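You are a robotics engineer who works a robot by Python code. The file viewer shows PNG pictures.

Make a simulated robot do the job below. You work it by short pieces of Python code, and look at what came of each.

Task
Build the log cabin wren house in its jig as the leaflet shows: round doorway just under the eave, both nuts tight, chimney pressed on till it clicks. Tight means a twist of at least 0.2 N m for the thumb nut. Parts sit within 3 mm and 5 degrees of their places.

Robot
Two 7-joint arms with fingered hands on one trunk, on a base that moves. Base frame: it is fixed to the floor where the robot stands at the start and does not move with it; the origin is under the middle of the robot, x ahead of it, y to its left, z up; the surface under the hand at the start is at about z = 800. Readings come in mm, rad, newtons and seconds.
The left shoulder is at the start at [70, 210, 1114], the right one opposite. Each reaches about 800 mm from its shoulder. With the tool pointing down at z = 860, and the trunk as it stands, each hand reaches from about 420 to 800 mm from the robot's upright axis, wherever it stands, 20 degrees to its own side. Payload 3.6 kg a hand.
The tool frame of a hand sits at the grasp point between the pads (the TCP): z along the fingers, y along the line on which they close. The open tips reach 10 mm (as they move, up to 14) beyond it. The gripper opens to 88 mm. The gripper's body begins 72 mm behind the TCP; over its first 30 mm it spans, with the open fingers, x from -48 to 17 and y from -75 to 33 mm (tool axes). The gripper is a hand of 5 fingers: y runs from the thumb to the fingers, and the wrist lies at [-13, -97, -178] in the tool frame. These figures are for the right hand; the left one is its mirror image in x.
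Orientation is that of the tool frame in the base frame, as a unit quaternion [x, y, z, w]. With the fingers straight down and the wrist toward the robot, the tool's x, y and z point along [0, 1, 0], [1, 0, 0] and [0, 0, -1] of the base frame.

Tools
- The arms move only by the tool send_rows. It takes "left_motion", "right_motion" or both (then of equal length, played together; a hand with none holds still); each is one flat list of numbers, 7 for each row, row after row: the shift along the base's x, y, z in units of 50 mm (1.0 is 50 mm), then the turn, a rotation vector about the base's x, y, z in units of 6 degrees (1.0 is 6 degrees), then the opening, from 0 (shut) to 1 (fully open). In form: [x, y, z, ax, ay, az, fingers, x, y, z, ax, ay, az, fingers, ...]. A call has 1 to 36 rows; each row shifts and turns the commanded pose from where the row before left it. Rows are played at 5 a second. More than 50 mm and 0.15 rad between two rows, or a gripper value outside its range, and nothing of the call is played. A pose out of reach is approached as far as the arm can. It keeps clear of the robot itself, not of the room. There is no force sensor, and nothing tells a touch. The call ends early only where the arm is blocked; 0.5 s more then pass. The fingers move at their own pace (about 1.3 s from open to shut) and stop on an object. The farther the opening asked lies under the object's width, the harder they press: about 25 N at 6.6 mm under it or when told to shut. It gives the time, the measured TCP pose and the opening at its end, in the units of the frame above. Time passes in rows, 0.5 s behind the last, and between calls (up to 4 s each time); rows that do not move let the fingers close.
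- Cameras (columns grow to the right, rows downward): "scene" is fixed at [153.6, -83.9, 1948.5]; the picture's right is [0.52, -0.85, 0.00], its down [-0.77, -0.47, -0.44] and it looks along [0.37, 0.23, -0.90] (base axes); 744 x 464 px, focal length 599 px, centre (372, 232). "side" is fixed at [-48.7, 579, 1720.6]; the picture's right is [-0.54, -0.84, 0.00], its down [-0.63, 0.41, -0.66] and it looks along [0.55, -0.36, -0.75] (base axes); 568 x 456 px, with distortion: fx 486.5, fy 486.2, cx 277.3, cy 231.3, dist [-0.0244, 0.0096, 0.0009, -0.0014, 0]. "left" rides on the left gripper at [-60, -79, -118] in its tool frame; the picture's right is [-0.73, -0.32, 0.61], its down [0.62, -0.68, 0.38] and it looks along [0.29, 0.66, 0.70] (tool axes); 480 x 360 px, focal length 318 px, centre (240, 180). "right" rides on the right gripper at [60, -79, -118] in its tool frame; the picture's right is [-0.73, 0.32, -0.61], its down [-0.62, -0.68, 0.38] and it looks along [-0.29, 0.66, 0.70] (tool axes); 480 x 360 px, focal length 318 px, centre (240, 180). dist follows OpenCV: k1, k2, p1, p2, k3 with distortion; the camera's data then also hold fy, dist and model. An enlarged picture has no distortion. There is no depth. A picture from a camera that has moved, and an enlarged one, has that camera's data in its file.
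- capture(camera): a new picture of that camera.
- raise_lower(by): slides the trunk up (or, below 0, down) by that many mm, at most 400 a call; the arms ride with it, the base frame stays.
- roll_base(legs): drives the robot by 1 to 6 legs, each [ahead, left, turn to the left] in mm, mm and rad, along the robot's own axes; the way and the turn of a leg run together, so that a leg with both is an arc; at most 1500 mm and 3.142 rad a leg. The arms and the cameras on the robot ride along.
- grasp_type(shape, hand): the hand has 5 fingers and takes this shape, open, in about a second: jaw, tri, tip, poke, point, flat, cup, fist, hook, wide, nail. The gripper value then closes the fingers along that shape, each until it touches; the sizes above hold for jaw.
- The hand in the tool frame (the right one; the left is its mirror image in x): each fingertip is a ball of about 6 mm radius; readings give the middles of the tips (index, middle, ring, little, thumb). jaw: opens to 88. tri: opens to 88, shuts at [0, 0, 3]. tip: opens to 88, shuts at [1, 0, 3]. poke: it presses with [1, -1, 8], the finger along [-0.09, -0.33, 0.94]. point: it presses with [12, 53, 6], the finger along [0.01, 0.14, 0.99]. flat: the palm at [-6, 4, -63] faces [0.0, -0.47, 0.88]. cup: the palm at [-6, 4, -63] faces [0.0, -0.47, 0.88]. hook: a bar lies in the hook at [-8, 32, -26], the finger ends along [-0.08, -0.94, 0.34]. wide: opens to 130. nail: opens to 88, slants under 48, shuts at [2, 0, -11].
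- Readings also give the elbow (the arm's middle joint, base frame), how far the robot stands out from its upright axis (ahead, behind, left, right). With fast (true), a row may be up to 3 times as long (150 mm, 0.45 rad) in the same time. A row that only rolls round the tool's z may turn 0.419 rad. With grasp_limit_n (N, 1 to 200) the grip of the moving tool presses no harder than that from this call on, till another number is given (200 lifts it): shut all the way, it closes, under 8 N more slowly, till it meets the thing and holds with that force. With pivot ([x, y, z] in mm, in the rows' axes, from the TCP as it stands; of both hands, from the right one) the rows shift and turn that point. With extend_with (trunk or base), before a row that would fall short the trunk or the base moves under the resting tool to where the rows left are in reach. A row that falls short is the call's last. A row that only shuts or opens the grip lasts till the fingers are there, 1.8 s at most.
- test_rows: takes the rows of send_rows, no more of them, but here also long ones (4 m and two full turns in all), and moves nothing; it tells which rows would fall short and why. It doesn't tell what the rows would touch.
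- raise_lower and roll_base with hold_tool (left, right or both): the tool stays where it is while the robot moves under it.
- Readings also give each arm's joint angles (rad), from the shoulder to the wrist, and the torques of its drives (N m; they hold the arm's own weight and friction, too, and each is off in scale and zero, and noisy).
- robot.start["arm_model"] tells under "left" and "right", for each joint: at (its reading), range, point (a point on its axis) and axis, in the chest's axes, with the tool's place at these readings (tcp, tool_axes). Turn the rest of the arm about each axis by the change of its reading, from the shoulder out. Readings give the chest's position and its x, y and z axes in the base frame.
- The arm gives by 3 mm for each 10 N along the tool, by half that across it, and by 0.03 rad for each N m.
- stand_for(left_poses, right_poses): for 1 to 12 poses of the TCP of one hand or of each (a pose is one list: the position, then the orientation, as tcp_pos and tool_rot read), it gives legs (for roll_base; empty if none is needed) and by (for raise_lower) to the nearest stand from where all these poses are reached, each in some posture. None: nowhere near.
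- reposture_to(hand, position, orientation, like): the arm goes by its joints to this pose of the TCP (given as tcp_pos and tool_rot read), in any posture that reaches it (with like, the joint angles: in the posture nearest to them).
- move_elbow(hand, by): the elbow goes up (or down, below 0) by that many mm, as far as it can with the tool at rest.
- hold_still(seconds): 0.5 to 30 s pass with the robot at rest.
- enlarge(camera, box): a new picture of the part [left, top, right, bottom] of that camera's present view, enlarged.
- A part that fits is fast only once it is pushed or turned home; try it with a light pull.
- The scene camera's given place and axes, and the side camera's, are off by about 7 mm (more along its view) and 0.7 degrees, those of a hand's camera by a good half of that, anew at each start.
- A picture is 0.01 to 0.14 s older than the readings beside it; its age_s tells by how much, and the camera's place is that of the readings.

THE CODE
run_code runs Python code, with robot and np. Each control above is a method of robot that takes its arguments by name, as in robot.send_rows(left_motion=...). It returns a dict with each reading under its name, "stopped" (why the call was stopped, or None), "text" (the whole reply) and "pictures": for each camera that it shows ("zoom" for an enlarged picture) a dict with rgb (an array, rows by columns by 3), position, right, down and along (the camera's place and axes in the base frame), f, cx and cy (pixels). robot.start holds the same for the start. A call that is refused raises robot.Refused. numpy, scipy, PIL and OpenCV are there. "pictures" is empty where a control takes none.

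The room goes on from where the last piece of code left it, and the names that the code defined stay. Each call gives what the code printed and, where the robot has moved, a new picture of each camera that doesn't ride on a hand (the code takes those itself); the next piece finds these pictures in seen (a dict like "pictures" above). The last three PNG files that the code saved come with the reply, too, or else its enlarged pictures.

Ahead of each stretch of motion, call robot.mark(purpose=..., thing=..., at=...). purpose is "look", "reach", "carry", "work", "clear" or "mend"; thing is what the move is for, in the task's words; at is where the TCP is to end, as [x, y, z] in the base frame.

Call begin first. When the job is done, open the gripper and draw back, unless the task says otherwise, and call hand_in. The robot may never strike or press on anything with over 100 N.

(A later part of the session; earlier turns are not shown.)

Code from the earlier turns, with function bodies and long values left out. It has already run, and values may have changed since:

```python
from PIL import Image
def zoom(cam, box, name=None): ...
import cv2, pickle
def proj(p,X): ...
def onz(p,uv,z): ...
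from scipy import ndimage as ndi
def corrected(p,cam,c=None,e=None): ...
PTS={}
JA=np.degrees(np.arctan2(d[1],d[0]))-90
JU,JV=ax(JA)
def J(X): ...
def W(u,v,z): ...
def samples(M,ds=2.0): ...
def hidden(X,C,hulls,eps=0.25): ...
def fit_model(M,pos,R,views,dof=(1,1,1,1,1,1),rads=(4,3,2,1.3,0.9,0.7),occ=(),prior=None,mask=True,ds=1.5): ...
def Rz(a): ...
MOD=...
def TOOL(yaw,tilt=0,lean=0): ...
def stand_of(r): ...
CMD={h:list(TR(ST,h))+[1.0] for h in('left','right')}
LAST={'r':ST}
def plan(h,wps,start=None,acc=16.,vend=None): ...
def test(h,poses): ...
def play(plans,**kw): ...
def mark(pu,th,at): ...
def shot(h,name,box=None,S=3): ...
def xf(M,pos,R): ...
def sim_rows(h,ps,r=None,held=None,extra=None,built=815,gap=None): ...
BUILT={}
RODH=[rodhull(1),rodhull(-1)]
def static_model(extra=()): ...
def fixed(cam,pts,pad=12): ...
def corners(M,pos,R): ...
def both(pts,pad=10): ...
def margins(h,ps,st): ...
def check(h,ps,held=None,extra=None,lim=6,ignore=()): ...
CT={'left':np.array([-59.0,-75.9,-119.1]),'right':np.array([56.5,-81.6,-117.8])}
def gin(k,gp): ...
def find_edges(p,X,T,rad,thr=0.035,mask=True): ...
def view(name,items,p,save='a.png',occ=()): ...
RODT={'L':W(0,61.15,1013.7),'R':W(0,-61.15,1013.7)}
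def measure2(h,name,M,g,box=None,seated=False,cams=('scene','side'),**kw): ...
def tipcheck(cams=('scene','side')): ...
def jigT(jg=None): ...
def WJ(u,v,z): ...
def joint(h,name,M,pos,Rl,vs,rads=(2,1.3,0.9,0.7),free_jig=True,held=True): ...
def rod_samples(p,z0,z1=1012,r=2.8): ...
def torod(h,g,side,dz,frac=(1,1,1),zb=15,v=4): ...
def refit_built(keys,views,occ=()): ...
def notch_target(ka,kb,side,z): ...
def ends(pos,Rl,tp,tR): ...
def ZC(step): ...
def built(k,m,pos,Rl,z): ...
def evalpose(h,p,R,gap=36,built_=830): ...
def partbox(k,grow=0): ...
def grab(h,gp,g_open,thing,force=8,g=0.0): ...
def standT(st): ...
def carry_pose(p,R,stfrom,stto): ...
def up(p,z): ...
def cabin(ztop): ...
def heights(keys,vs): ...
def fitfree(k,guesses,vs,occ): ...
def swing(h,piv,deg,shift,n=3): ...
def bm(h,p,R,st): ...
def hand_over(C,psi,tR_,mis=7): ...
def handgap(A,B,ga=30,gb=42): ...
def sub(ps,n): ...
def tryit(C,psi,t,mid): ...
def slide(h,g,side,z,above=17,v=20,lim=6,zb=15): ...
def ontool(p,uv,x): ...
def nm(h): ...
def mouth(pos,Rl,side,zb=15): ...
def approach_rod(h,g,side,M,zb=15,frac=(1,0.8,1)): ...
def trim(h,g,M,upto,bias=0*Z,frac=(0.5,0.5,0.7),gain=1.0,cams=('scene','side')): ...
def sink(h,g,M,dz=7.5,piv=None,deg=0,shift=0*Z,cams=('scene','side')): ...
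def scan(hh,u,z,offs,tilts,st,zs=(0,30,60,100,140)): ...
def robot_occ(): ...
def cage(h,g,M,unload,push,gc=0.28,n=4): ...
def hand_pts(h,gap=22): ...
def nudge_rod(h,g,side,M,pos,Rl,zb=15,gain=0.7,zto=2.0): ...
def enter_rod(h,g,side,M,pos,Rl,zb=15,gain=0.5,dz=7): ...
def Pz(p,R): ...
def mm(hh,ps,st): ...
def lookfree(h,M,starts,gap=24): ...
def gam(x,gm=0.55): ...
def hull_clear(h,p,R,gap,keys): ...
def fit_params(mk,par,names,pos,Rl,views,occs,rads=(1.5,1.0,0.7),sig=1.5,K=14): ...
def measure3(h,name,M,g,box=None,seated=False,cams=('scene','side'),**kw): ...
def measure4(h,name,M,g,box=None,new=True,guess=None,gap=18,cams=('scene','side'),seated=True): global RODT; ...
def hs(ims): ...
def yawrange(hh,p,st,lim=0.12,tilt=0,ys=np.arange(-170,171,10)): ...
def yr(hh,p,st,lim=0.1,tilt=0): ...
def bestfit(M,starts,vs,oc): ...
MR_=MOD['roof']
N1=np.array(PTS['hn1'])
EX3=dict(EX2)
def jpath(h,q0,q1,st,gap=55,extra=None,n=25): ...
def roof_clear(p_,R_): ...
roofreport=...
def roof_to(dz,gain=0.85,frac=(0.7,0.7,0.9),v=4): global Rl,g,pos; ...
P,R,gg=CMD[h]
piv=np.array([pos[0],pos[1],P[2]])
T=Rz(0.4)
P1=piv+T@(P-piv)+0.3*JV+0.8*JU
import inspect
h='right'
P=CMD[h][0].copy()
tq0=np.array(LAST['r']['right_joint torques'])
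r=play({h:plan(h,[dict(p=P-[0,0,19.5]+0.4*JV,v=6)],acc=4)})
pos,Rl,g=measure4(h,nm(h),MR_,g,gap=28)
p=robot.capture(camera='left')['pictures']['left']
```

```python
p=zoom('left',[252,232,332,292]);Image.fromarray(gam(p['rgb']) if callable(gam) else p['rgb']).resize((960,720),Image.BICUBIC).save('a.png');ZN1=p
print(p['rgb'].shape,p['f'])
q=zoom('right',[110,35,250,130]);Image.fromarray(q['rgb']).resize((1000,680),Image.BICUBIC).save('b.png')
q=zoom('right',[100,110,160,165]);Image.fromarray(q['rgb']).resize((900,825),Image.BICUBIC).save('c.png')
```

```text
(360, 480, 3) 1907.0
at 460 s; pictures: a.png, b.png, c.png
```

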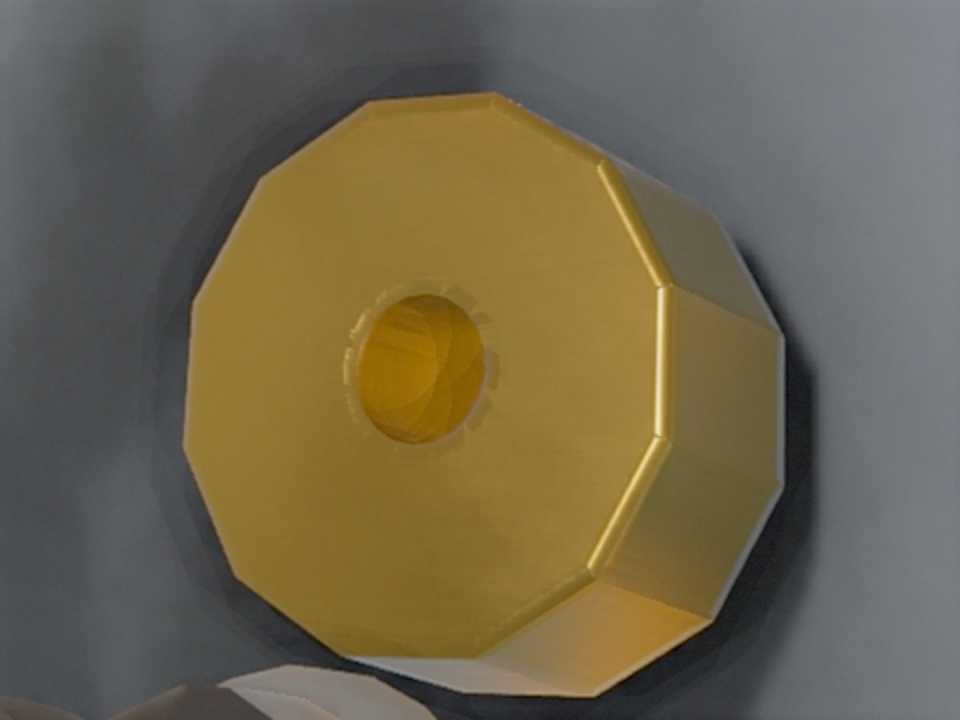

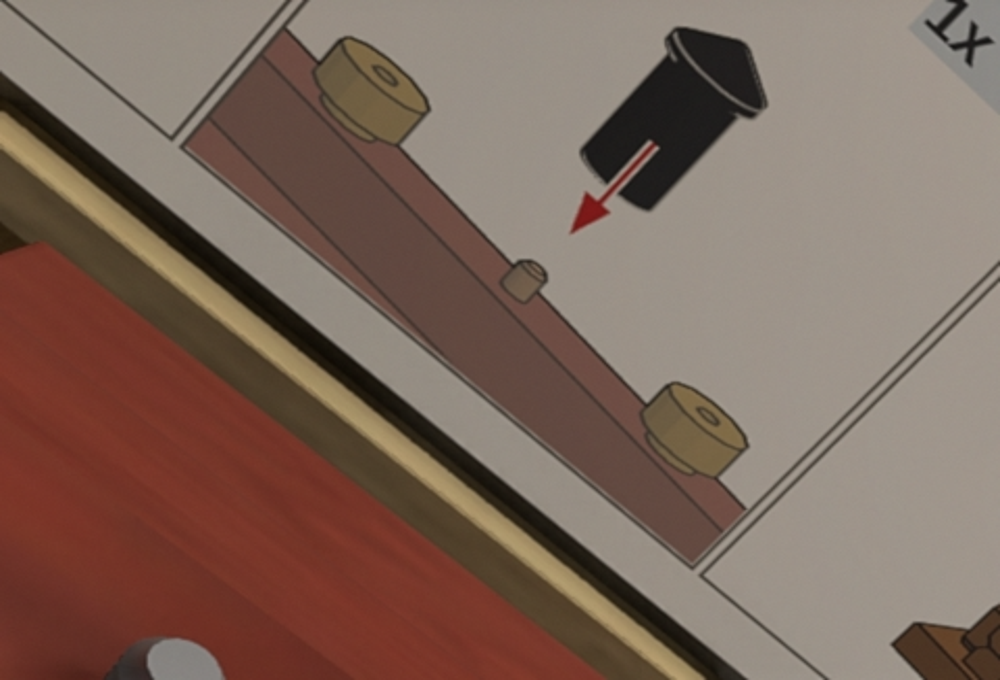

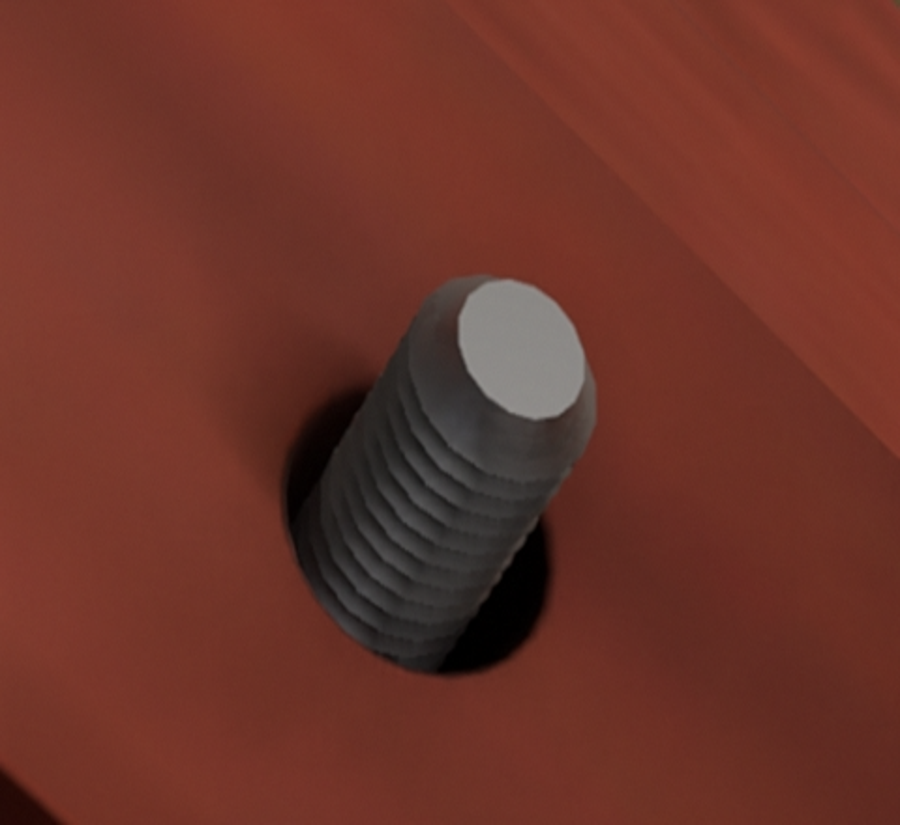

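```python
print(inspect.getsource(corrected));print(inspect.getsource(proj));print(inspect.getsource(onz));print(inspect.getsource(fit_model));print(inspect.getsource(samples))
from scipy.optimize import least_squares
top=np.array([(497,94),(603,162),(668,287),(665,437),(595,574),(483,660),(350,658),(236,577),(184,443),(193,302),(260,180),(370,102)])/2.
bot=np.array([(714,214),(784,334),(783,485),(712,622),(596,697),(465,692)])/2.
pc=corrected(ZN1,'left')
def nutv(c,r,a0,z,idx): 
    a=np.radians(a0-30*np.array(idx));return np.stack([c[0]+r*np.cos(a),c[1]+r*np.sin(a),z+0*a],1)
best=None
for a0 in range(0,360,30):
    f=lambda x:np.r_[(proj(pc,nutv(x[:2],x[2],x[3],812,range(12)))-top).ravel(),(proj(pc,nutv(x[:2],x[2],x[3],812-x[4],range(1,7)))-bot).ravel()]
    s=least_squares(f,[364,222,12.5,a0,10])
    if best is None or s.cost<best.cost: best=s
print(best.x,np.sqrt(2*best.cost/36),J(np.r_[best.x[:2],812]))
print(np.linalg.norm(onz(pc,(428/2,294/2),812)-onz(pc,(412/2,444/2),812)))
print(type(MR_),MR_.keys())
```

```text
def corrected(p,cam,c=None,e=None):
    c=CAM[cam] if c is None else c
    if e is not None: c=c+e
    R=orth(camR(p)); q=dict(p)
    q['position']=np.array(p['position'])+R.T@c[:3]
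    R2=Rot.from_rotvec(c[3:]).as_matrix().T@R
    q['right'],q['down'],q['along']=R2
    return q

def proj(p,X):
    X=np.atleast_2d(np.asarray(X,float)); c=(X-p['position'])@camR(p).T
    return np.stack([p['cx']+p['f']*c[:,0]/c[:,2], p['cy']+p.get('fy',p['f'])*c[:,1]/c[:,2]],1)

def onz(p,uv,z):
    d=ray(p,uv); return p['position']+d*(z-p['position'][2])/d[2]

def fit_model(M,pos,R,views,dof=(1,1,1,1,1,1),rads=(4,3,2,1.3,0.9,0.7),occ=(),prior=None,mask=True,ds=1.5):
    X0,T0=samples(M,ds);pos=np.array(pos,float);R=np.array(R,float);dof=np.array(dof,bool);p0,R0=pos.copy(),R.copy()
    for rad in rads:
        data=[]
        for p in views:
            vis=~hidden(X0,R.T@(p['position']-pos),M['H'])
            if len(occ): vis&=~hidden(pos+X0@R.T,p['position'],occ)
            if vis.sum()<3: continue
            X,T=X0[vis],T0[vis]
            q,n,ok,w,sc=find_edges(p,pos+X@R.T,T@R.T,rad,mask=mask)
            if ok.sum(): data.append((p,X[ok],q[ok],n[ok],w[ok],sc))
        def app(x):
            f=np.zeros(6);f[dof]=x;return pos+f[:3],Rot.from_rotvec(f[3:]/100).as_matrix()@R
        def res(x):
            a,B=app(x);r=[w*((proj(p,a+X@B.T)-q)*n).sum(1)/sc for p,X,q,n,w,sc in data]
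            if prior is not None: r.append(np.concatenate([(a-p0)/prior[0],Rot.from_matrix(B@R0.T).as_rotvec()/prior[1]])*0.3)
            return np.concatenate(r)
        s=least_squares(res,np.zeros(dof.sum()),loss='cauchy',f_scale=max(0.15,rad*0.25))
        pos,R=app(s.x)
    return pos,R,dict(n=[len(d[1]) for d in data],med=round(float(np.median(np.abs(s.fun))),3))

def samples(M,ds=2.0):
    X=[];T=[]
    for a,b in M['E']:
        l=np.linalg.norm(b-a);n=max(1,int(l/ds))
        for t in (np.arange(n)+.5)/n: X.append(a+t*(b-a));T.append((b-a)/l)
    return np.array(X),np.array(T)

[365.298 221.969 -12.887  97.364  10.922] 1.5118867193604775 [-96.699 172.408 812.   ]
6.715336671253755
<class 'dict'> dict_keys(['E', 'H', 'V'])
at 460 s; pictures: none, as the robot has not moved
```

```python
from scipy.spatial import ConvexHull
def nutmodel(r=12.9,hb=10.9):
    a=np.radians(15+30*np.arange(12));T=np.stack([r*np.cos(a),r*np.sin(a),0*a],1);B=T-[0,0,hb];E=[]
    for i in range(12): E+=[(T[i],T[(i+1)%12]),(B[i],B[(i+1)%12]),(T[i],B[i])]
    V=np.vstack([T,B]);return dict(E=E,H=[ConvexHull(V).equations],V=V)
MN_=nutmodel();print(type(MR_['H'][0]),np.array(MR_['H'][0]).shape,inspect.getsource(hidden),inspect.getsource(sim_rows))
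ROOFP=(pos.copy(),Rl.copy());print(MOD.keys(),BUILT.keys(),EX3)
EX4={'chim':EX3['chim'],'ridge':((-15,-105,800),(15,105,1004.5)),'roof1':((-45,-105,800),(45,105,983)),'roof2':((-72,-105,800),(72,105,966)),'roof3':((-98,-105,800),(98,105,950)),'peg':((-4,-4,1004),(4,4,1015))}
st=stand_of(LAST['r']);h='right';P=CMD[h][0].copy();N2=PTS['hn2']
print(yr(h,up(N2,848),st),yr(h,up(N2,811),st),yr(h,up(RODT['R'],1020),st),yr('left',up(RODT['L'],1020),st))
s0=[P,CMD[h][1],0.6]
ps=plan(h,[dict(p=up(P,1052),v=30,b=14),dict(p=W(40,-210,1045),R=TOOL(-12),b=80),dict(p=up(N2,848),R=TOOL(-25),g=0.5)],start=s0)
print(check(h,ps,extra=EX4));print(margins(h,ps,st))
```

```text
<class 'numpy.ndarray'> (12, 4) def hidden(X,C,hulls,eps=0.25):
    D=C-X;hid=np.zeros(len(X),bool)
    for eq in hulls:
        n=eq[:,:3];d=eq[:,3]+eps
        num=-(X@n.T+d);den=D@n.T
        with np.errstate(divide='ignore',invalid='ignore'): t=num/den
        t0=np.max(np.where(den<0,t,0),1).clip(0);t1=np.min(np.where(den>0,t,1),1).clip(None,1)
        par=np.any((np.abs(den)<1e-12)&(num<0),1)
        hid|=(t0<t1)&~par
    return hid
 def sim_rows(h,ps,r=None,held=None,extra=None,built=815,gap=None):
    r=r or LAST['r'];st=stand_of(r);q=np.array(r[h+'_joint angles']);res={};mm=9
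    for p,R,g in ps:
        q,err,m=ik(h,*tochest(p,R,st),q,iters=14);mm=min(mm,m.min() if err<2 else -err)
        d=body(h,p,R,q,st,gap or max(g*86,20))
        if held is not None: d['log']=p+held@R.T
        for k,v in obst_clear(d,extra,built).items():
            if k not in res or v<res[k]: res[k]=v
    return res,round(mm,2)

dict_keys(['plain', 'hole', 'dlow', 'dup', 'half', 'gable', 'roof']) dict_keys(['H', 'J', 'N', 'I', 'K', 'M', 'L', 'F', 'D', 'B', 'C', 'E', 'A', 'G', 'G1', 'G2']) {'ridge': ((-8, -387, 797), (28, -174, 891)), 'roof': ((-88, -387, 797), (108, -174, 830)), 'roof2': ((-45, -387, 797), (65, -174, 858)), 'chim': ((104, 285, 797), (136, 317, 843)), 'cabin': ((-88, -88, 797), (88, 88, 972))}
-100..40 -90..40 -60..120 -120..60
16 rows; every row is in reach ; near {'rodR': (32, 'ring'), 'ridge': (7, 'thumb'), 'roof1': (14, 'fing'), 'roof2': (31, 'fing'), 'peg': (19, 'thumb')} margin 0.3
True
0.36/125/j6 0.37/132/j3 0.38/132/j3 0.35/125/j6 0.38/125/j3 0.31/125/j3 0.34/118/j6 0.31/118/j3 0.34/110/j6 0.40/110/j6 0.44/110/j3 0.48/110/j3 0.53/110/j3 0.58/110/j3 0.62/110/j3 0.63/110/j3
at 460 s; pictures: scene, side
```

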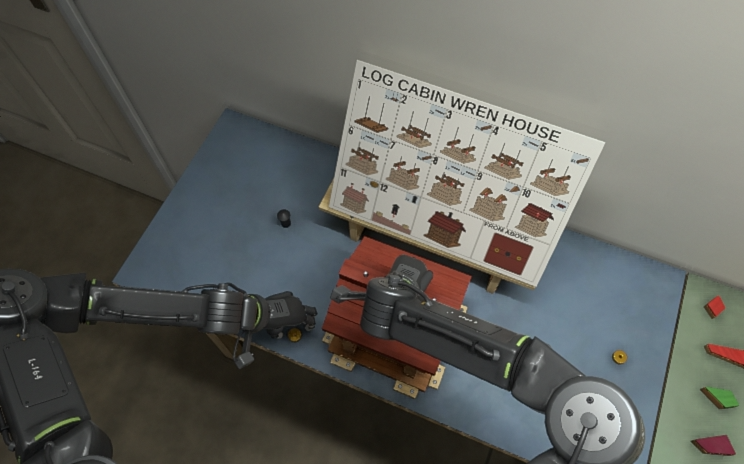

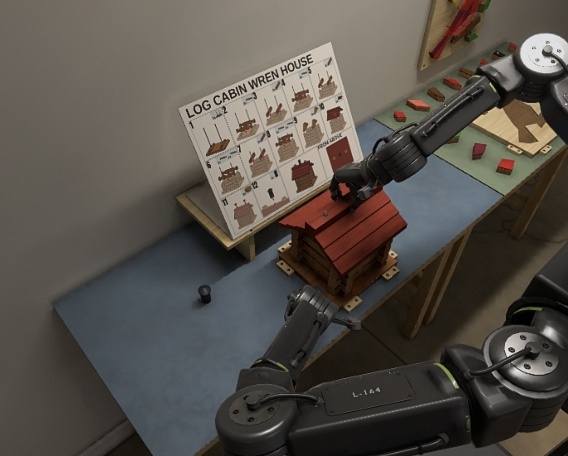

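```python
h='right'
mark('clear','roof',up(P,1052))
r=play({h:[(P,CMD[h][1],0.6)]})
print(r['right_finger_gap'])
if r['right_finger_gap']>46:
    mark('reach','thumb nut',up(N2,848))
    r=play({h:ps})
vs=both(corners(MR_,*ROOFP),5)
Rj,tj=jigT();S=xf(static_model(),tj,Rj);occ=RODH+S['H'];ro=robot_occ()
a,B,info=fit_model(MR_,*ROOFP,vs,rads=(2,1.3,0.9,0.7),occ=occ+ro,ds=2.5);print(J(a),info);roofreport(a,B)
Image.fromarray(hs([view('',[(MR_,a,B)],q,None,occ+ro) for q in vs])).save('a.png') if False else None
ims=[view('',[(MR_,a,B)],q,None,occ+ro) for q in vs];Image.fromarray(np.hstack([cv2.copyMakeBorder(im,0,464-im.shape[0],0,0,0) for im in ims])).save('a.png')
```

```text
right t 461.4 tcpJ [  1.3  -1.  996.4] err [-1.5 -2.1  0.1] rot [-0.16  0.26  0.1 ] gap 52.8 q [ 1.92  0.3  -2.    1.84  1.12 -1.17  1.7 ] marg 0.24 elbowJ [-171. -280. 1279.] chest z 1187.0
52.8
right t 465.7 tcpJ [ 105.1 -421.1  849.2] err [ 0.3 -0.8  1.2] rot [-0.01  0.26 -0.05] gap 44.1 q [ 1.54  0.89 -2.1   1.23  1.05 -0.67  1.22] marg 0.46 elbowJ [-242. -438. 1168.] chest z 1189.6
[  -0.447    0.2   1004.008] {'n': [1290, 1297], 'med': 0.116}
   hole L mouth off rod tip [ -0.2  -0.4 -41.3]   hole R mouth off rod tip [  0.7  -0.3 -41.4]  lean u,v [-0.1 -0. ]
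at 466 s; pictures: scene, side, a.png
```

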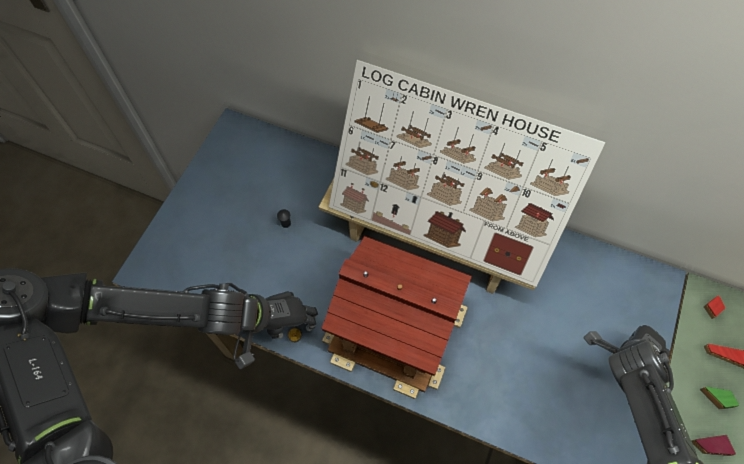

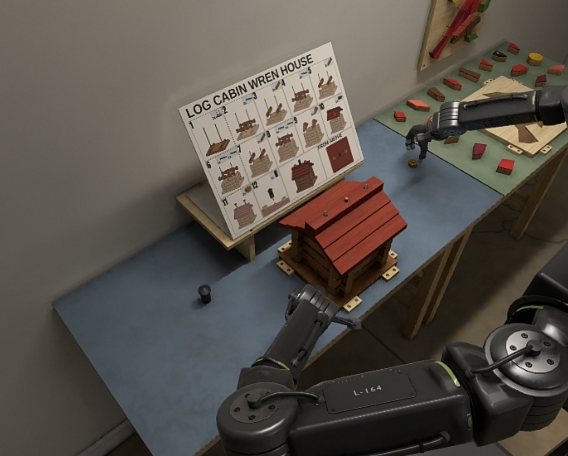

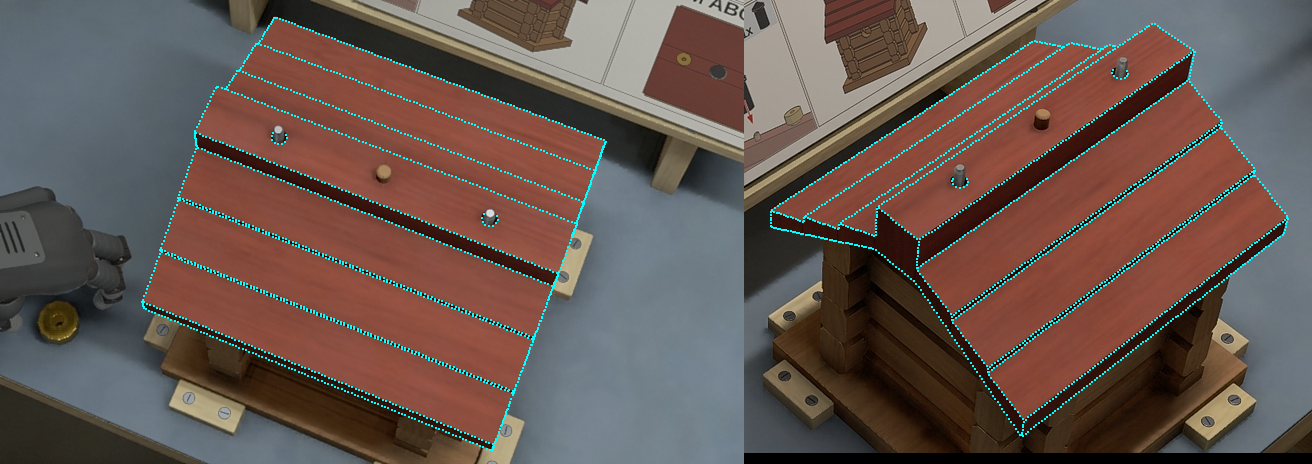

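```python
ROOFP=(a.copy(),B.copy())
print(CT)
```

```text
{'left': array([ -59. ,  -75.9, -119.1]), 'right': array([  56.5,  -81.6, -117.8])}
at 466 s; pictures: none, as the robot has not moved
```

```python
def yellow(p):
    a=cv2.GaussianBlur(p['rgb'],(0,0),1.0).astype(np.float32)+1
    m=(a[...,1]/a[...,0]>0.58)&((a[...,1]-a[...,2])/a[...,1]>0.38)
    return ndi.binary_fill_holes(ndi.binary_opening(m,iterations=2))
def handzoom(h,X,half=(44,33)):
    r=robot.capture(camera=h);b=dict(corrected(r['pictures'][h],h));b['position']=CMD[h][0]+CMD[h][1]@CT[h];uv=proj(b,X)[0]
    x0=int(np.clip(uv[0]-half[0],0,480-2*half[0]));y0=int(np.clip(uv[1]-half[1],0,360-2*half[1]))
    p=dict(corrected(zoom(h,[x0,y0,x0+2*half[0],y0+2*half[1]]),h));p['position']=b['position'];p['rd']={k:v for k,v in r.items() if k!='pictures'};return p
n1=np.array([365.3,222,812.]);R1=Rz(97.36+180-15)
pl=handzoom('left',n1-[0,0,5],(52,39));pr=handzoom('right',N2-[0,0,5],(52,39))
f1=[fixed(c,np.array([n1-[0,0,5]]),p_) for c,p_ in(('scene',18),('side',16))];f2=[fixed('side',np.array([N2-[0,0,5]]),16)]
ims=[cv2.resize(gam(q['rgb']),(480,360)) for q in [pl,pr]+f1+f2]
Image.fromarray(np.vstack([np.hstack(ims[:3]),np.hstack(ims[3:]+[np.repeat(yellow(pr)[...,None],3,2).astype(np.uint8)*255])])).save('a.png');print([(q['f'],q['rgb'].shape) for q in f1])
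```

```text
[(7721.9, (464, 744, 3)), (6850.6, (453, 568, 3))]
at 466 s; pictures: a.png
```

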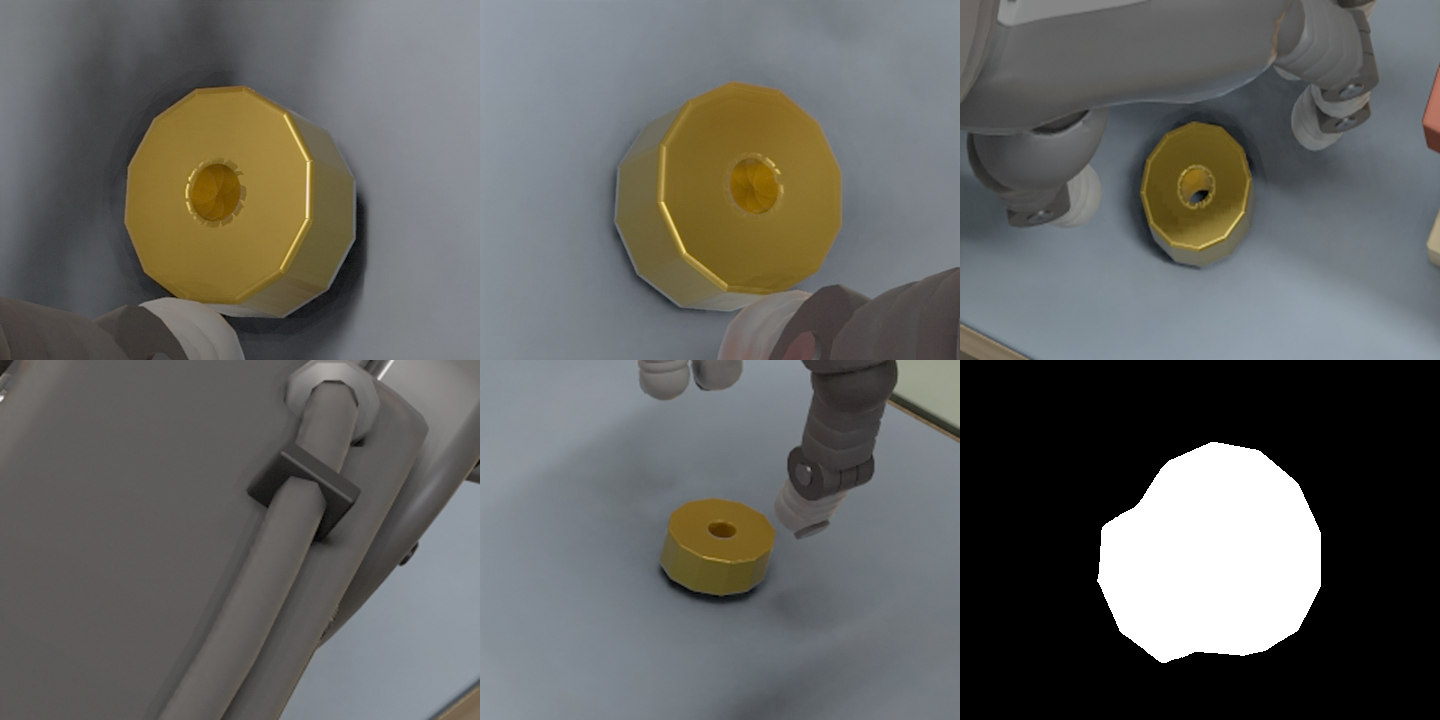

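```python
def nutprep(p):
    if 'ym' not in p:
        y=yellow(p);p['ym']=y;k=max(2,int(0.5*p['f']/170)) if p['f']<2500 else 3
        a=cv2.GaussianBlur(p['rgb'],(0,0),1.0).astype(np.float32)+1
        soft=(a[...,1]/a[...,0]>0.55)&((a[...,1]-a[...,2])/a[...,1]>0.16)
        p['wm']=ndi.binary_dilation(soft|y,iterations=2).astype(np.uint8)
    return p
def nscore(M,pos,R,views,occ=()):
    X0,T0=samples(M,0.8);tot=0
    for p in views:
        vis=~hidden(X0,R.T@(p['position']-pos),M['H'])
        if len(occ): vis&=~hidden(pos+X0@R.T,p['position'],occ)
        if vis.sum()<3: continue
        X=pos+X0[vis]@R.T;q,nn,ok,w,sc=find_edges(p,X,T0[vis]@R.T,0.5)
        d=np.abs(((proj(p,X)-q)*nn).sum(1))/sc;tot+=(ok*w**2*np.exp(-0.5*(d/0.15)**2)).sum()
    return tot
def nutfit(views,pos,R=np.eye(3),dof=(1,1,1,0,0,1),occ=(),M=None,n=18,sp=1.2,rot=True,prior=None):
    M=M or MN_;[nutprep(p) for p in views];rng=np.random.default_rng(0);res=[]
    for i in range(n):
        try:
            d0=np.array(dof)*[1,1,1,0,0,1]
            a,B,_=fit_model(M,pos+(rng.normal(0,sp,3)*d0[:3] if i>=6 else 0),R@Rz(5*(i%6) if rot else 0),views,dof=d0,rads=(3,2,1.2),occ=occ,ds=0.8,prior=(8,0.3))
            a,B,info=fit_model(M,a,B,views,dof=dof,rads=(0.9,0.6,0.45),occ=occ,ds=0.8,prior=prior or (8,0.2));res.append((nscore(M,a,B,views,occ),a,B,info))
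        except Exception as ex: pass
    res.sort(key=lambda x:-x[0]);s,a,B,info=res[0];info['sc']=[round(x[0]) for x in res[:4]];return a,B,info
def nview(items,p,occ=(),size=(640,480)):
    im=gam(p['rgb']).copy();im=cv2.resize(im,None,fx=2,fy=2,interpolation=cv2.INTER_CUBIC)
    for M,pos,R in items:
        X0,_=samples(M,1.0);X0=X0[~hidden(X0,R.T@(p['position']-pos),M['H'])];X=pos+X0@R.T
        for a in (proj(p,X)*2).astype(int): cv2.circle(im,tuple(int(x) for x in a),1,(0,255,255),-1)
    return cv2.resize(im,size,interpolation=cv2.INTER_AREA)
def nang(B): return (np.degrees(np.arctan2(B[1,0],B[0,0]))-JA)%30
out=[]
for nm_,vs,p0,dof in (('L',[pl],n1,(1,1,1,0,0,1)),('R',[pr],N2,(1,1,1,0,0,1)),('scene',f1[:1],n1,(1,1,0,0,0,1)),('side',f2,N2,(1,1,0,0,0,1))):
    a,B,info=nutfit(vs,p0,dof=dof);print(nm_,J(a).round(2),round(nang(B),1),info);out.append((a,B,nview([(MN_,a,B)],vs[0])))
Image.fromarray(np.vstack([np.hstack([out[0][2],out[1][2]]),np.hstack([out[2][2],out[3][2]])])).save('a.png')
```

```text
L [-98.18 175.15 815.16] 14.1 {'n': [233], 'med': 0.067, 'sc': [156, 156, 156, 155]}
R [ 102.77 -420.38  814.14] 4.6 {'n': [222], 'med': 0.07, 'sc': [152, 151, 151, 150]}
scene [-97.59 172.82 812.  ] 13.1 {'n': [229], 'med': 0.093, 'sc': [140, 140, 139, 139]}
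side [ 104.78 -420.11  812.03] 1.8 {'n': [243], 'med': 0.058, 'sc': [173, 173, 173, 173]}
at 466 s; pictures: a.png
```

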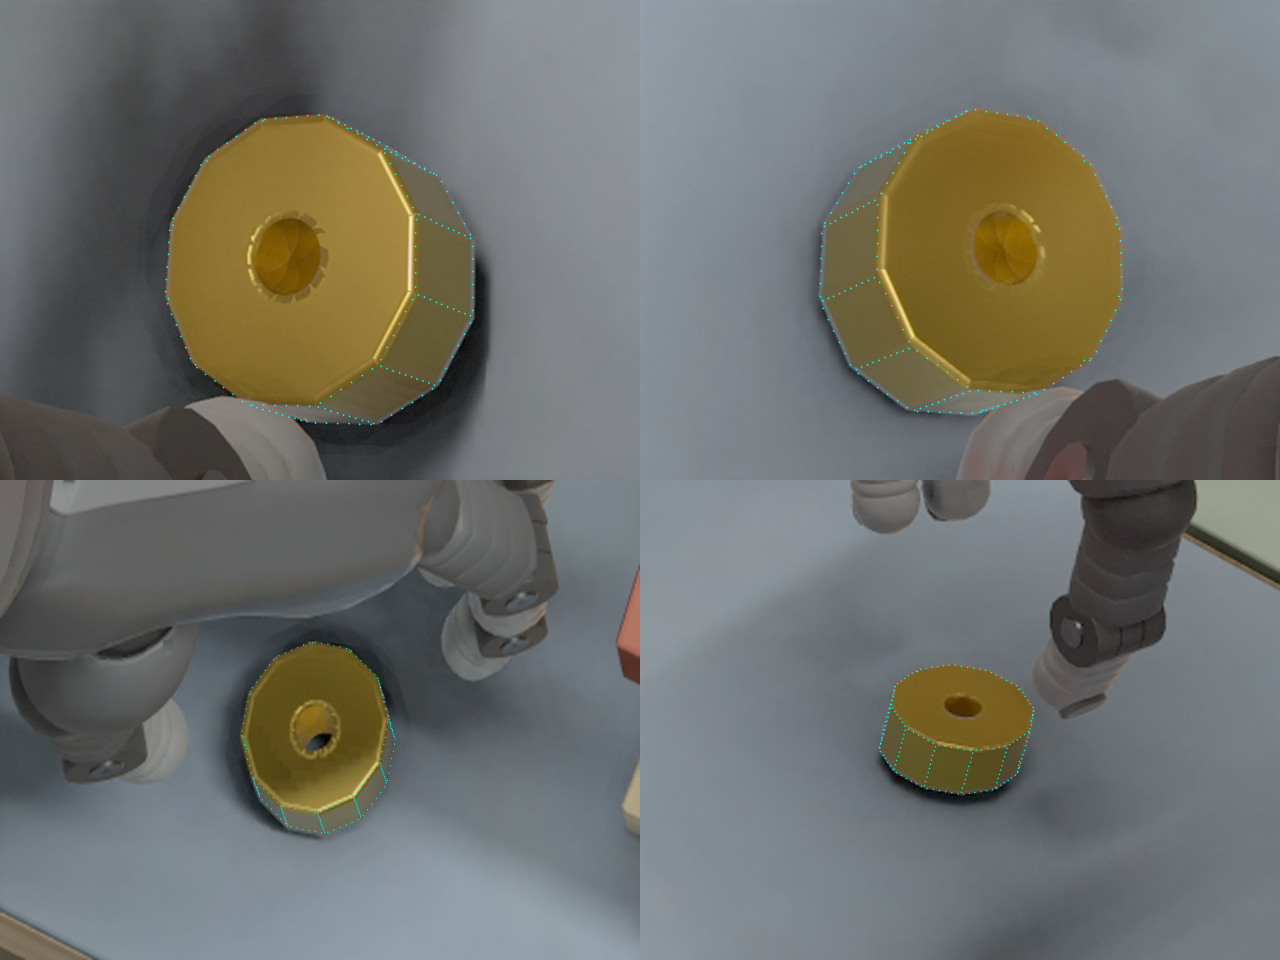

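```python
h='left';a,B=out[0][:2];NUT2=out[1][:2]
R=TOOL(-45.5);Pg=a+1.5*R[:,1]-0.3*R[:,0]-[0,0,1.8]
ps=plan(h,[dict(p=Pg+[0,0,20],R=R,g=0.45,b=6,v=14),dict(p=Pg,v=12)],acc=8)
print(check(h,ps,extra=EX4))
mark('reach','thumb nut',Pg)
r=play({h:ps+[(Pg,R,0.0)]},grasp_limit_n=8);print(r['left_fingertips'])
def nutinhand(h,guess=None,dof=(1,1,1,1,1,1),save='a.png',half=(60,45)):
    P,R=CMD[h][:2];x=P+R@np.array([0,-1.5,-1.5]) if guess is None else guess
    p=handzoom(h,x-[0,0,5],half);a,B,info=nutfit([p],x,dof=dof)
    t=R.T@(a-P);ax=np.degrees(R.T@B[:,2]);print('nut in tool',t.round(2),'axis(tool xy deg)',ax[:2].round(1),'lean u,v',np.degrees(Rz(JA).T@B[:,2])[:2].round(1),'ang',round(nang(B),1),'J',J(a).round(1),info)
    if save: Image.fromarray(nview([(MN_,a,B)],p,size=(960,720))).save(save)
    return a,B,p
a,B,p=nutinhand(h)
```

```text
5 rows; every row is in reach ; near {'roof2': (32, 'fing'), 'roof3': (32, 'fing')} margin 0.39
True
left t 468.9 tcpJ [-95.4 171.7 811.3] err [ 2.  -2.1 -2.1] rot [-0.04  0.11  0.2 ] gap 21.6 q [ 1.32  1.07 -1.98  2.05  0.74 -0.5   0.61] marg 0.47 elbowJ [-295.  462. 1134.] chest z 1189.6
[[-8.0, 16.3, 3.5], [7.7, 15.2, 2.2], [20.6, -6.0, -49.1], [30.5, -7.0, -55.1], [0.8, -16.8, 1.0]]
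nut in tool [ 0.17 -0.06 -2.33] axis(tool xy deg) [0.1 1.6] lean u,v [ 1.2 -1. ] ang 14.5 J [-97.3 174.  815.7] {'n': [205], 'med': 0.064, 'sc': [154, 154, 154, 154]}
at 469 s; pictures: scene, side, a.png
```

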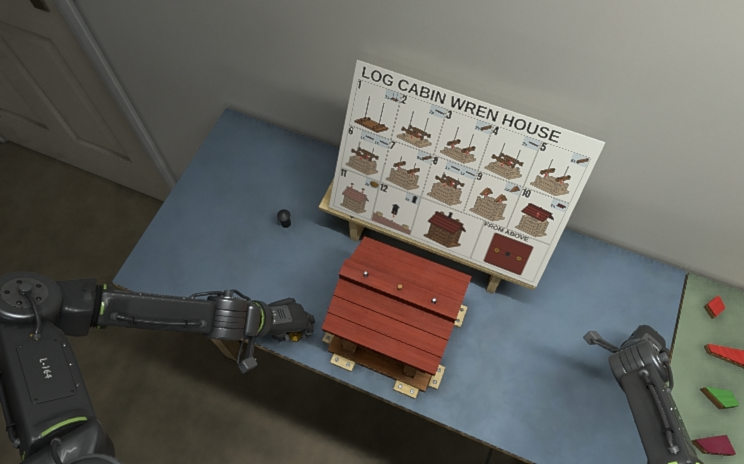

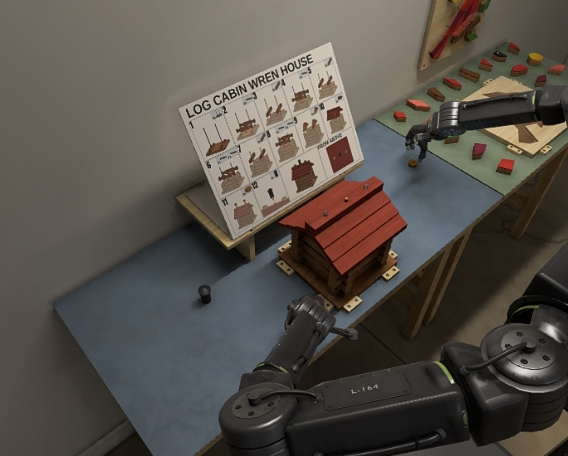

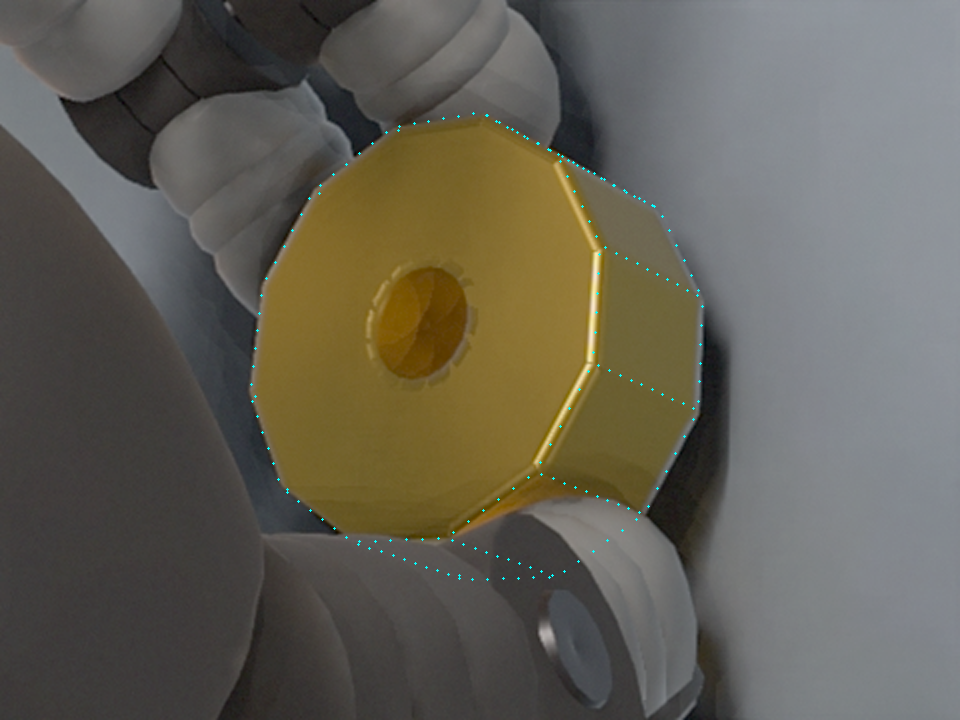

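```python
GN=(CMD[h][1].T@(a-CMD[h][0]),CMD[h][1].T@B)
PEG=ROOFP[0]+[0,0,10]
TV={}
for k,X in (('L',RODT['L']),('R',RODT['R']),('P',PEG)):
    TV[k]=[fixed(c,np.array([X-[0,0,4]]),8) for c in('scene','side')]
ims=[]
for k,X in (('L',RODT['L']),('R',RODT['R']),('P',PEG)):
    row=[]
    for q in TV[k]:
        im=q['rgb'].copy();uv=proj(q,X)[0];cv2.drawMarker(im,(int(uv[0]),int(uv[1])),(0,255,255),cv2.MARKER_CROSS,14,1)
        x0=int(uv[0])-200;y0=int(uv[1])-130;im=cv2.warpAffine(im,np.array([[1,0,-x0],[0,1,-y0]],float),(400,380));row.append(im);print(k,q['f'],uv.round(1),round(q['f']/((X-q['position'])@q['along']),2))
    ims.append(np.vstack(row))
Image.fromarray(np.hstack(ims)).save('a.png')
Ph=up(RODT['L'],1013.7+14+17-2.3);P=CMD[h][0]
ps=plan(h,[dict(p=P+[0,0,45],v=30,b=20),dict(p=W(-75,178,1000),R=TOOL(-5),b=60),dict(p=W(-20,110,1062),R=TOOL(30),b=30),dict(p=Ph,R=TOOL(45),v=25)])
print(check(h,ps,held=MN_['V']@GN[1].T+GN[0],extra=EX4));print(margins(h,ps,stand_of(LAST['r'])))
```

```text
L 9585.8 [381.9 230.3] 9.55
L 7468.2 [293.5 208.9] 7.58
R 9585.8 [390.8 229.1] 9.76
R 7468.2 [288.1 210.6] 7.19
P 9585.8 [384.8 233.7] 9.66
P 7468.2 [292.6 208.2] 7.38
17 rows; every row is in reach ; near {'rodL': (25, 'thumb'), 'ridge': (29, 'log'), 'roof2': (37, 'palm'), 'roof3': (34, 'palm'), 'rodL_log': (20, 'log')} margin 0.11
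True
0.45/72/j4 0.40/72/j4 0.35/72/j4 0.28/72/j4 0.23/72/j4 0.19/80/j4 0.17/88/j4 0.18/102/j4 0.21/110/j4 0.22/125/j3 0.21/125/j6 0.23/132/j6 0.19/140/j3 0.22/140/j6 0.17/140/j6 0.18/148/j3 0.18/148/j3
at 469 s; pictures: scene, side, a.png
```

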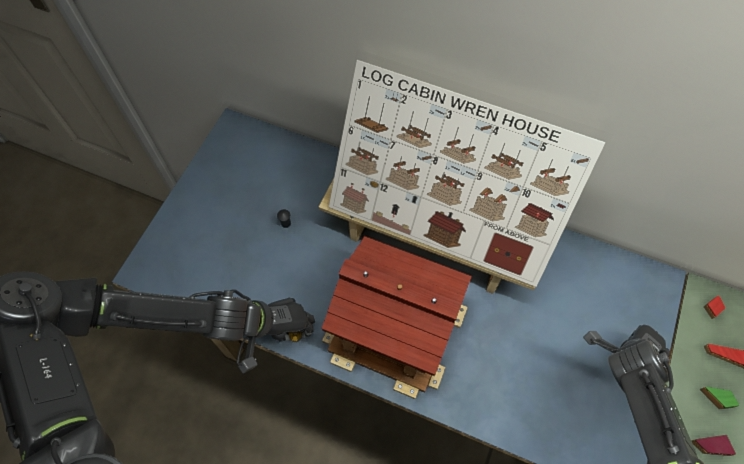

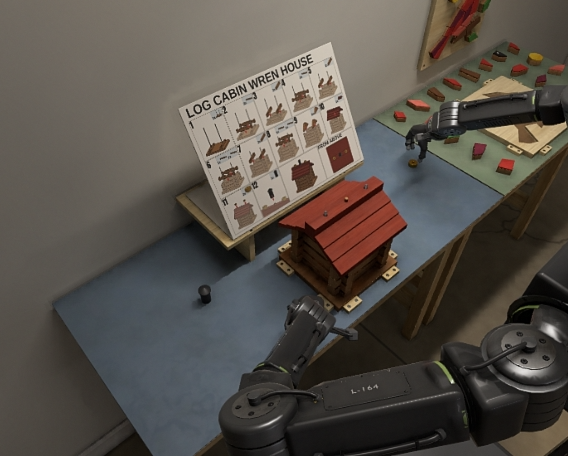

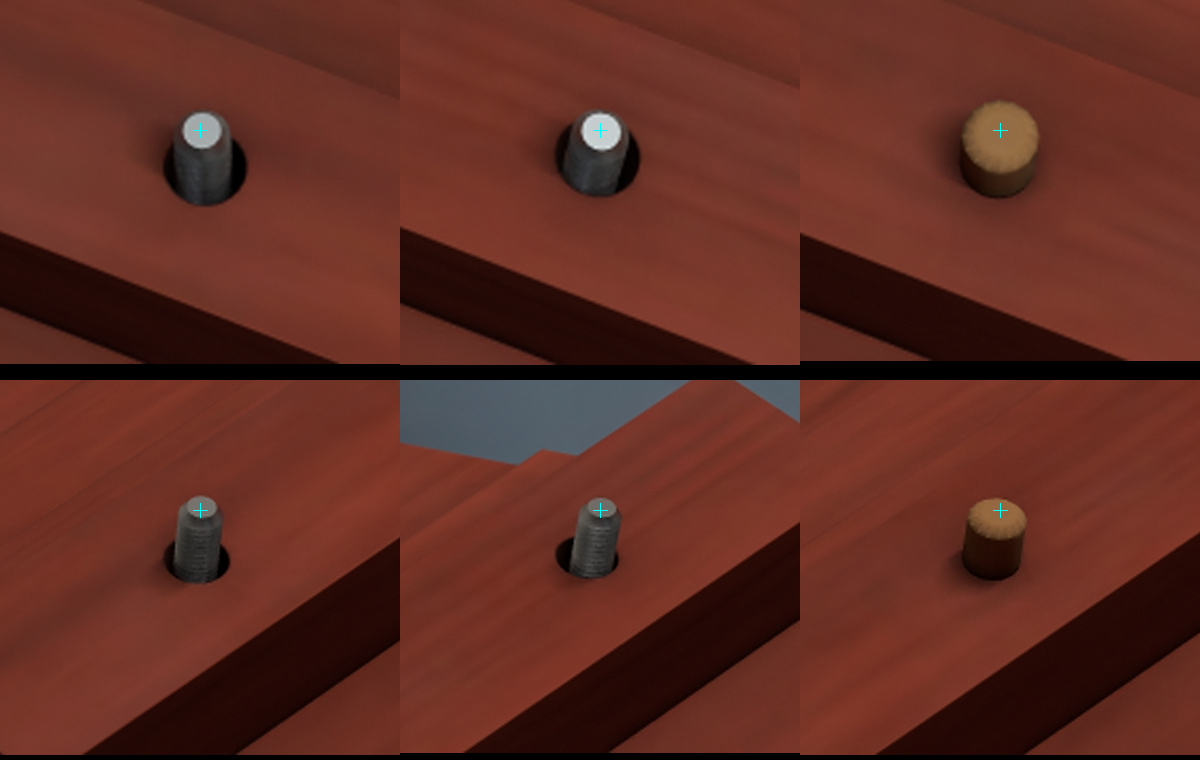

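```python
st=stand_of(LAST['r']);print(st)
for hh,k in(('left','L'),('right','R')):
    print(hh,[ (y,margins(hh,[Pz(up(RODT[k],1020),TOOL(y))],st)) for y in range(-150,151,15)])
```

```text
(-28.4, -16.3, np.float64(8.307888029396937), 1189.6)
left [(-150, '-0.14/140/j6'), (-135, '0.00/125/j6'), (-120, '0.18/118/j6'), (-105, '0.33/110/j6'), (-90, '0.50/110/j5'), (-75, '0.59/102/j6'), (-60, '0.65/102/j6'), (-45, '0.61/102/j6'), (-30, '0.56/110/j3'), (-15, '0.45/118/j3'), (0, '0.36/125/j3'), (15, '0.29/132/j3'), (30, '0.23/140/j3'), (45, '0.16/148/j3'), (60, '0.11/148/j6'), (75, '0.06/155/j6'), (90, '-0.03/162/j3'), (105, '-0.13/162/j6'), (120, '-0.20/170/j6'), (135, '-0.31/170/j6'), (150, '-0.37/170/j6')]
right [(-150, '-0.41/170/j6'), (-135, '-0.34/170/j6'), (-120, '-0.23/170/j6'), (-105, '-0.15/170/j3'), (-90, '-0.02/162/j6'), (-75, '0.04/155/j6'), (-60, '0.10/155/j3'), (-45, '0.18/148/j3'), (-30, '0.25/140/j3'), (-15, '0.32/132/j3'), (0, '0.39/125/j3'), (15, '0.47/118/j3'), (30, '0.57/110/j6'), (45, '0.60/102/j6'), (60, '0.65/102/j6'), (75, '0.60/102/j6'), (90, '0.52/110/j5'), (105, '0.35/110/j6'), (120, '0.19/118/j6'), (135, '0.01/125/j6'), (150, '-0.14/140/j6')]
at 469 s; pictures: none, as the robot has not moved
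```

```python
for dz in(-120,-60,0,60,120,180):
    s2=(st[0],st[1],st[2],st[3]+dz)
    print(dz,[round(mm('left',[Pz(up(RODT['L'],1020),TOOL(y))],s2),2) for y in (-150,-135,-120,-105,15,30,45,60,75)])
# dry run of strokes with the robot's own solver
pa=plan(h,[dict(p=P+[0,0,45],v=30,b=20),dict(p=W(-68,178,1000),R=TOOL(-15),b=60),dict(p=W(-15,110,1062),R=TOOL(18),b=30),dict(p=Ph,R=TOOL(30),v=25)])
pb=[(up(RODT['L'],1022),TOOL(30),0.)]+[(up(RODT['L'],1022),TOOL(y),0.) for y in np.linspace(30,-120,8)[1:]]
print(check(h,pa,held=MN_['V']@GN[1].T+GN[0],extra=EX4));print(margins(h,pa,st));print(test(h,pa+pb));print(sim_rows(h,pa+pb,extra=EX4))
```

```text
-120 [np.float64(-0.38), np.float64(-0.2), np.float64(-0.02), np.float64(0.15), np.float64(0.28), np.float64(0.23), np.float64(0.16), np.float64(0.07), np.float64(-0.03)]
-60 [np.float64(-0.24), np.float64(-0.08), np.float64(0.08), np.float64(0.24), np.float64(0.3), np.float64(0.23), np.float64(0.17), np.float64(0.12), np.float64(0.03)]
0 [np.float64(-0.14), np.float64(0.0), np.float64(0.18), np.float64(0.33), np.float64(0.29), np.float64(0.23), np.float64(0.16), np.float64(0.11), np.float64(0.06)]
60 [np.float64(-0.06), np.float64(0.08), np.float64(0.25), np.float64(0.41), np.float64(0.26), np.float64(0.22), np.float64(0.19), np.float64(0.12), np.float64(0.06)]
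120 [np.float64(-0.01), np.float64(0.14), np.float64(0.29), np.float64(0.47), np.float64(0.29), np.float64(0.22), np.float64(0.14), np.float64(0.14), np.float64(0.06)]
180 [np.float64(0.01), np.float64(0.17), np.float64(0.31), np.float64(0.48), np.float64(0.25), np.float64(0.2), np.float64(0.18), np.float64(0.1), np.float64(0.1)]
15 rows; every row is in reach ; near {'rodL': (25, 'thumb'), 'ridge': (29, 'log'), 'roof2': (37, 'palm'), 'roof3': (34, 'palm'), 'rodL_log': (20, 'log')} margin 0.15
True
0.45/72/j4 0.40/72/j4 0.35/72/j4 0.28/72/j4 0.24/80/j4 0.21/88/j4 0.22/95/j4 0.25/110/j4 0.31/118/j4 0.29/125/j3 0.23/125/j6 0.28/132/j3 0.22/132/j6 0.24/140/j3 0.25/140/j3
every row is in reach
({'wall': (236, 'wrist'), 'shelf': (148, 'fing'), 'leaf': (147, 'ring'), 'table': (52, 'ring'), 'rodL': (8, 'thumb'), 'rodR': (81, 'palm'), 'chim': (182, 'ring'), 'ridge': (10, 'fing'), 'roof1': (31, 'fing'), 'roof2': (37, 'palm'), 'roof3': (34, 'palm'), 'peg': (32, 'fing')}, np.float64(0.06))
at 469 s; pictures: scene, side
```

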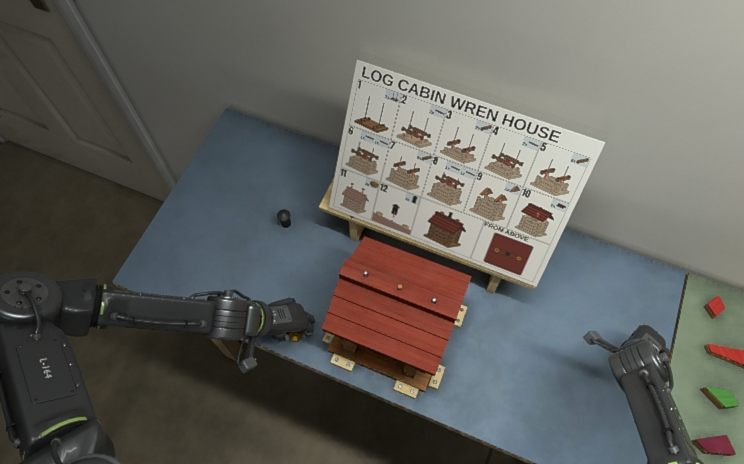

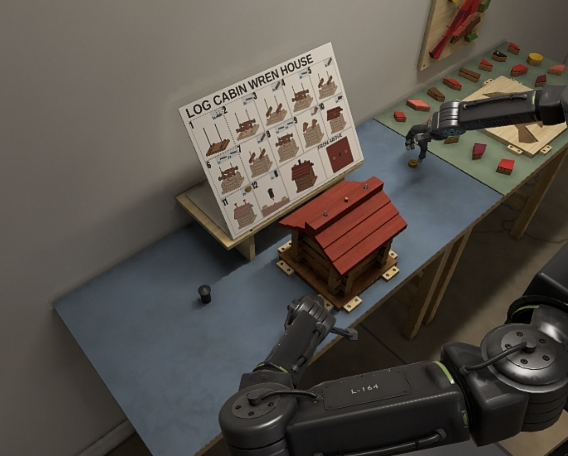

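```python
mark('carry','thumb nut',Ph)
r=play({h:pa},grasp_limit_n=8);print(r['left_fingertips'])
a,B,p=nutinhand(h,save=None)
NM=nm(h);M=shot(h,NM,[130,120,400,340]);Image.fromarray(gam(M['rgb'])).save('a.png')
vs=both(np.array([RODT['L']+[0,0,32],RODT['L']-[0,0,10]]),16);Image.fromarray(np.hstack([cv2.copyMakeBorder(gam(q['rgb']),0,464-q['rgb'].shape[0],0,0,0) for q in vs])).save('b.png')
```

```text
left t 473.2 tcpJ [   1.9   57.4 1039. ] err [ 2.5 -4.4 -3.4] rot [ 0.19 -0.13  0.19] gap 20.5 q [ 2.11  0.31 -2.09  1.84  1.37 -1.39  2.03] marg 0.03 elbowJ [-189.  275. 1327.] chest z 1187.1
[[-7.1, 16.7, 3.1], [8.3, 15.0, 2.8], [20.6, -4.0, -55.6], [31.0, -5.4, -58.9], [-1.0, -17.7, 2.1]]
nut in tool [ 0.5   1.34 -1.76] axis(tool xy deg) [-1.8  3.4] lean u,v [3.8 0.2] ang 0.9 J [   0.3   62.8 1044.2] {'n': [139], 'med': 0.045, 'sc': [113, 112, 111, 111]}
at 473 s; pictures: scene, side, a.png, b.png
```

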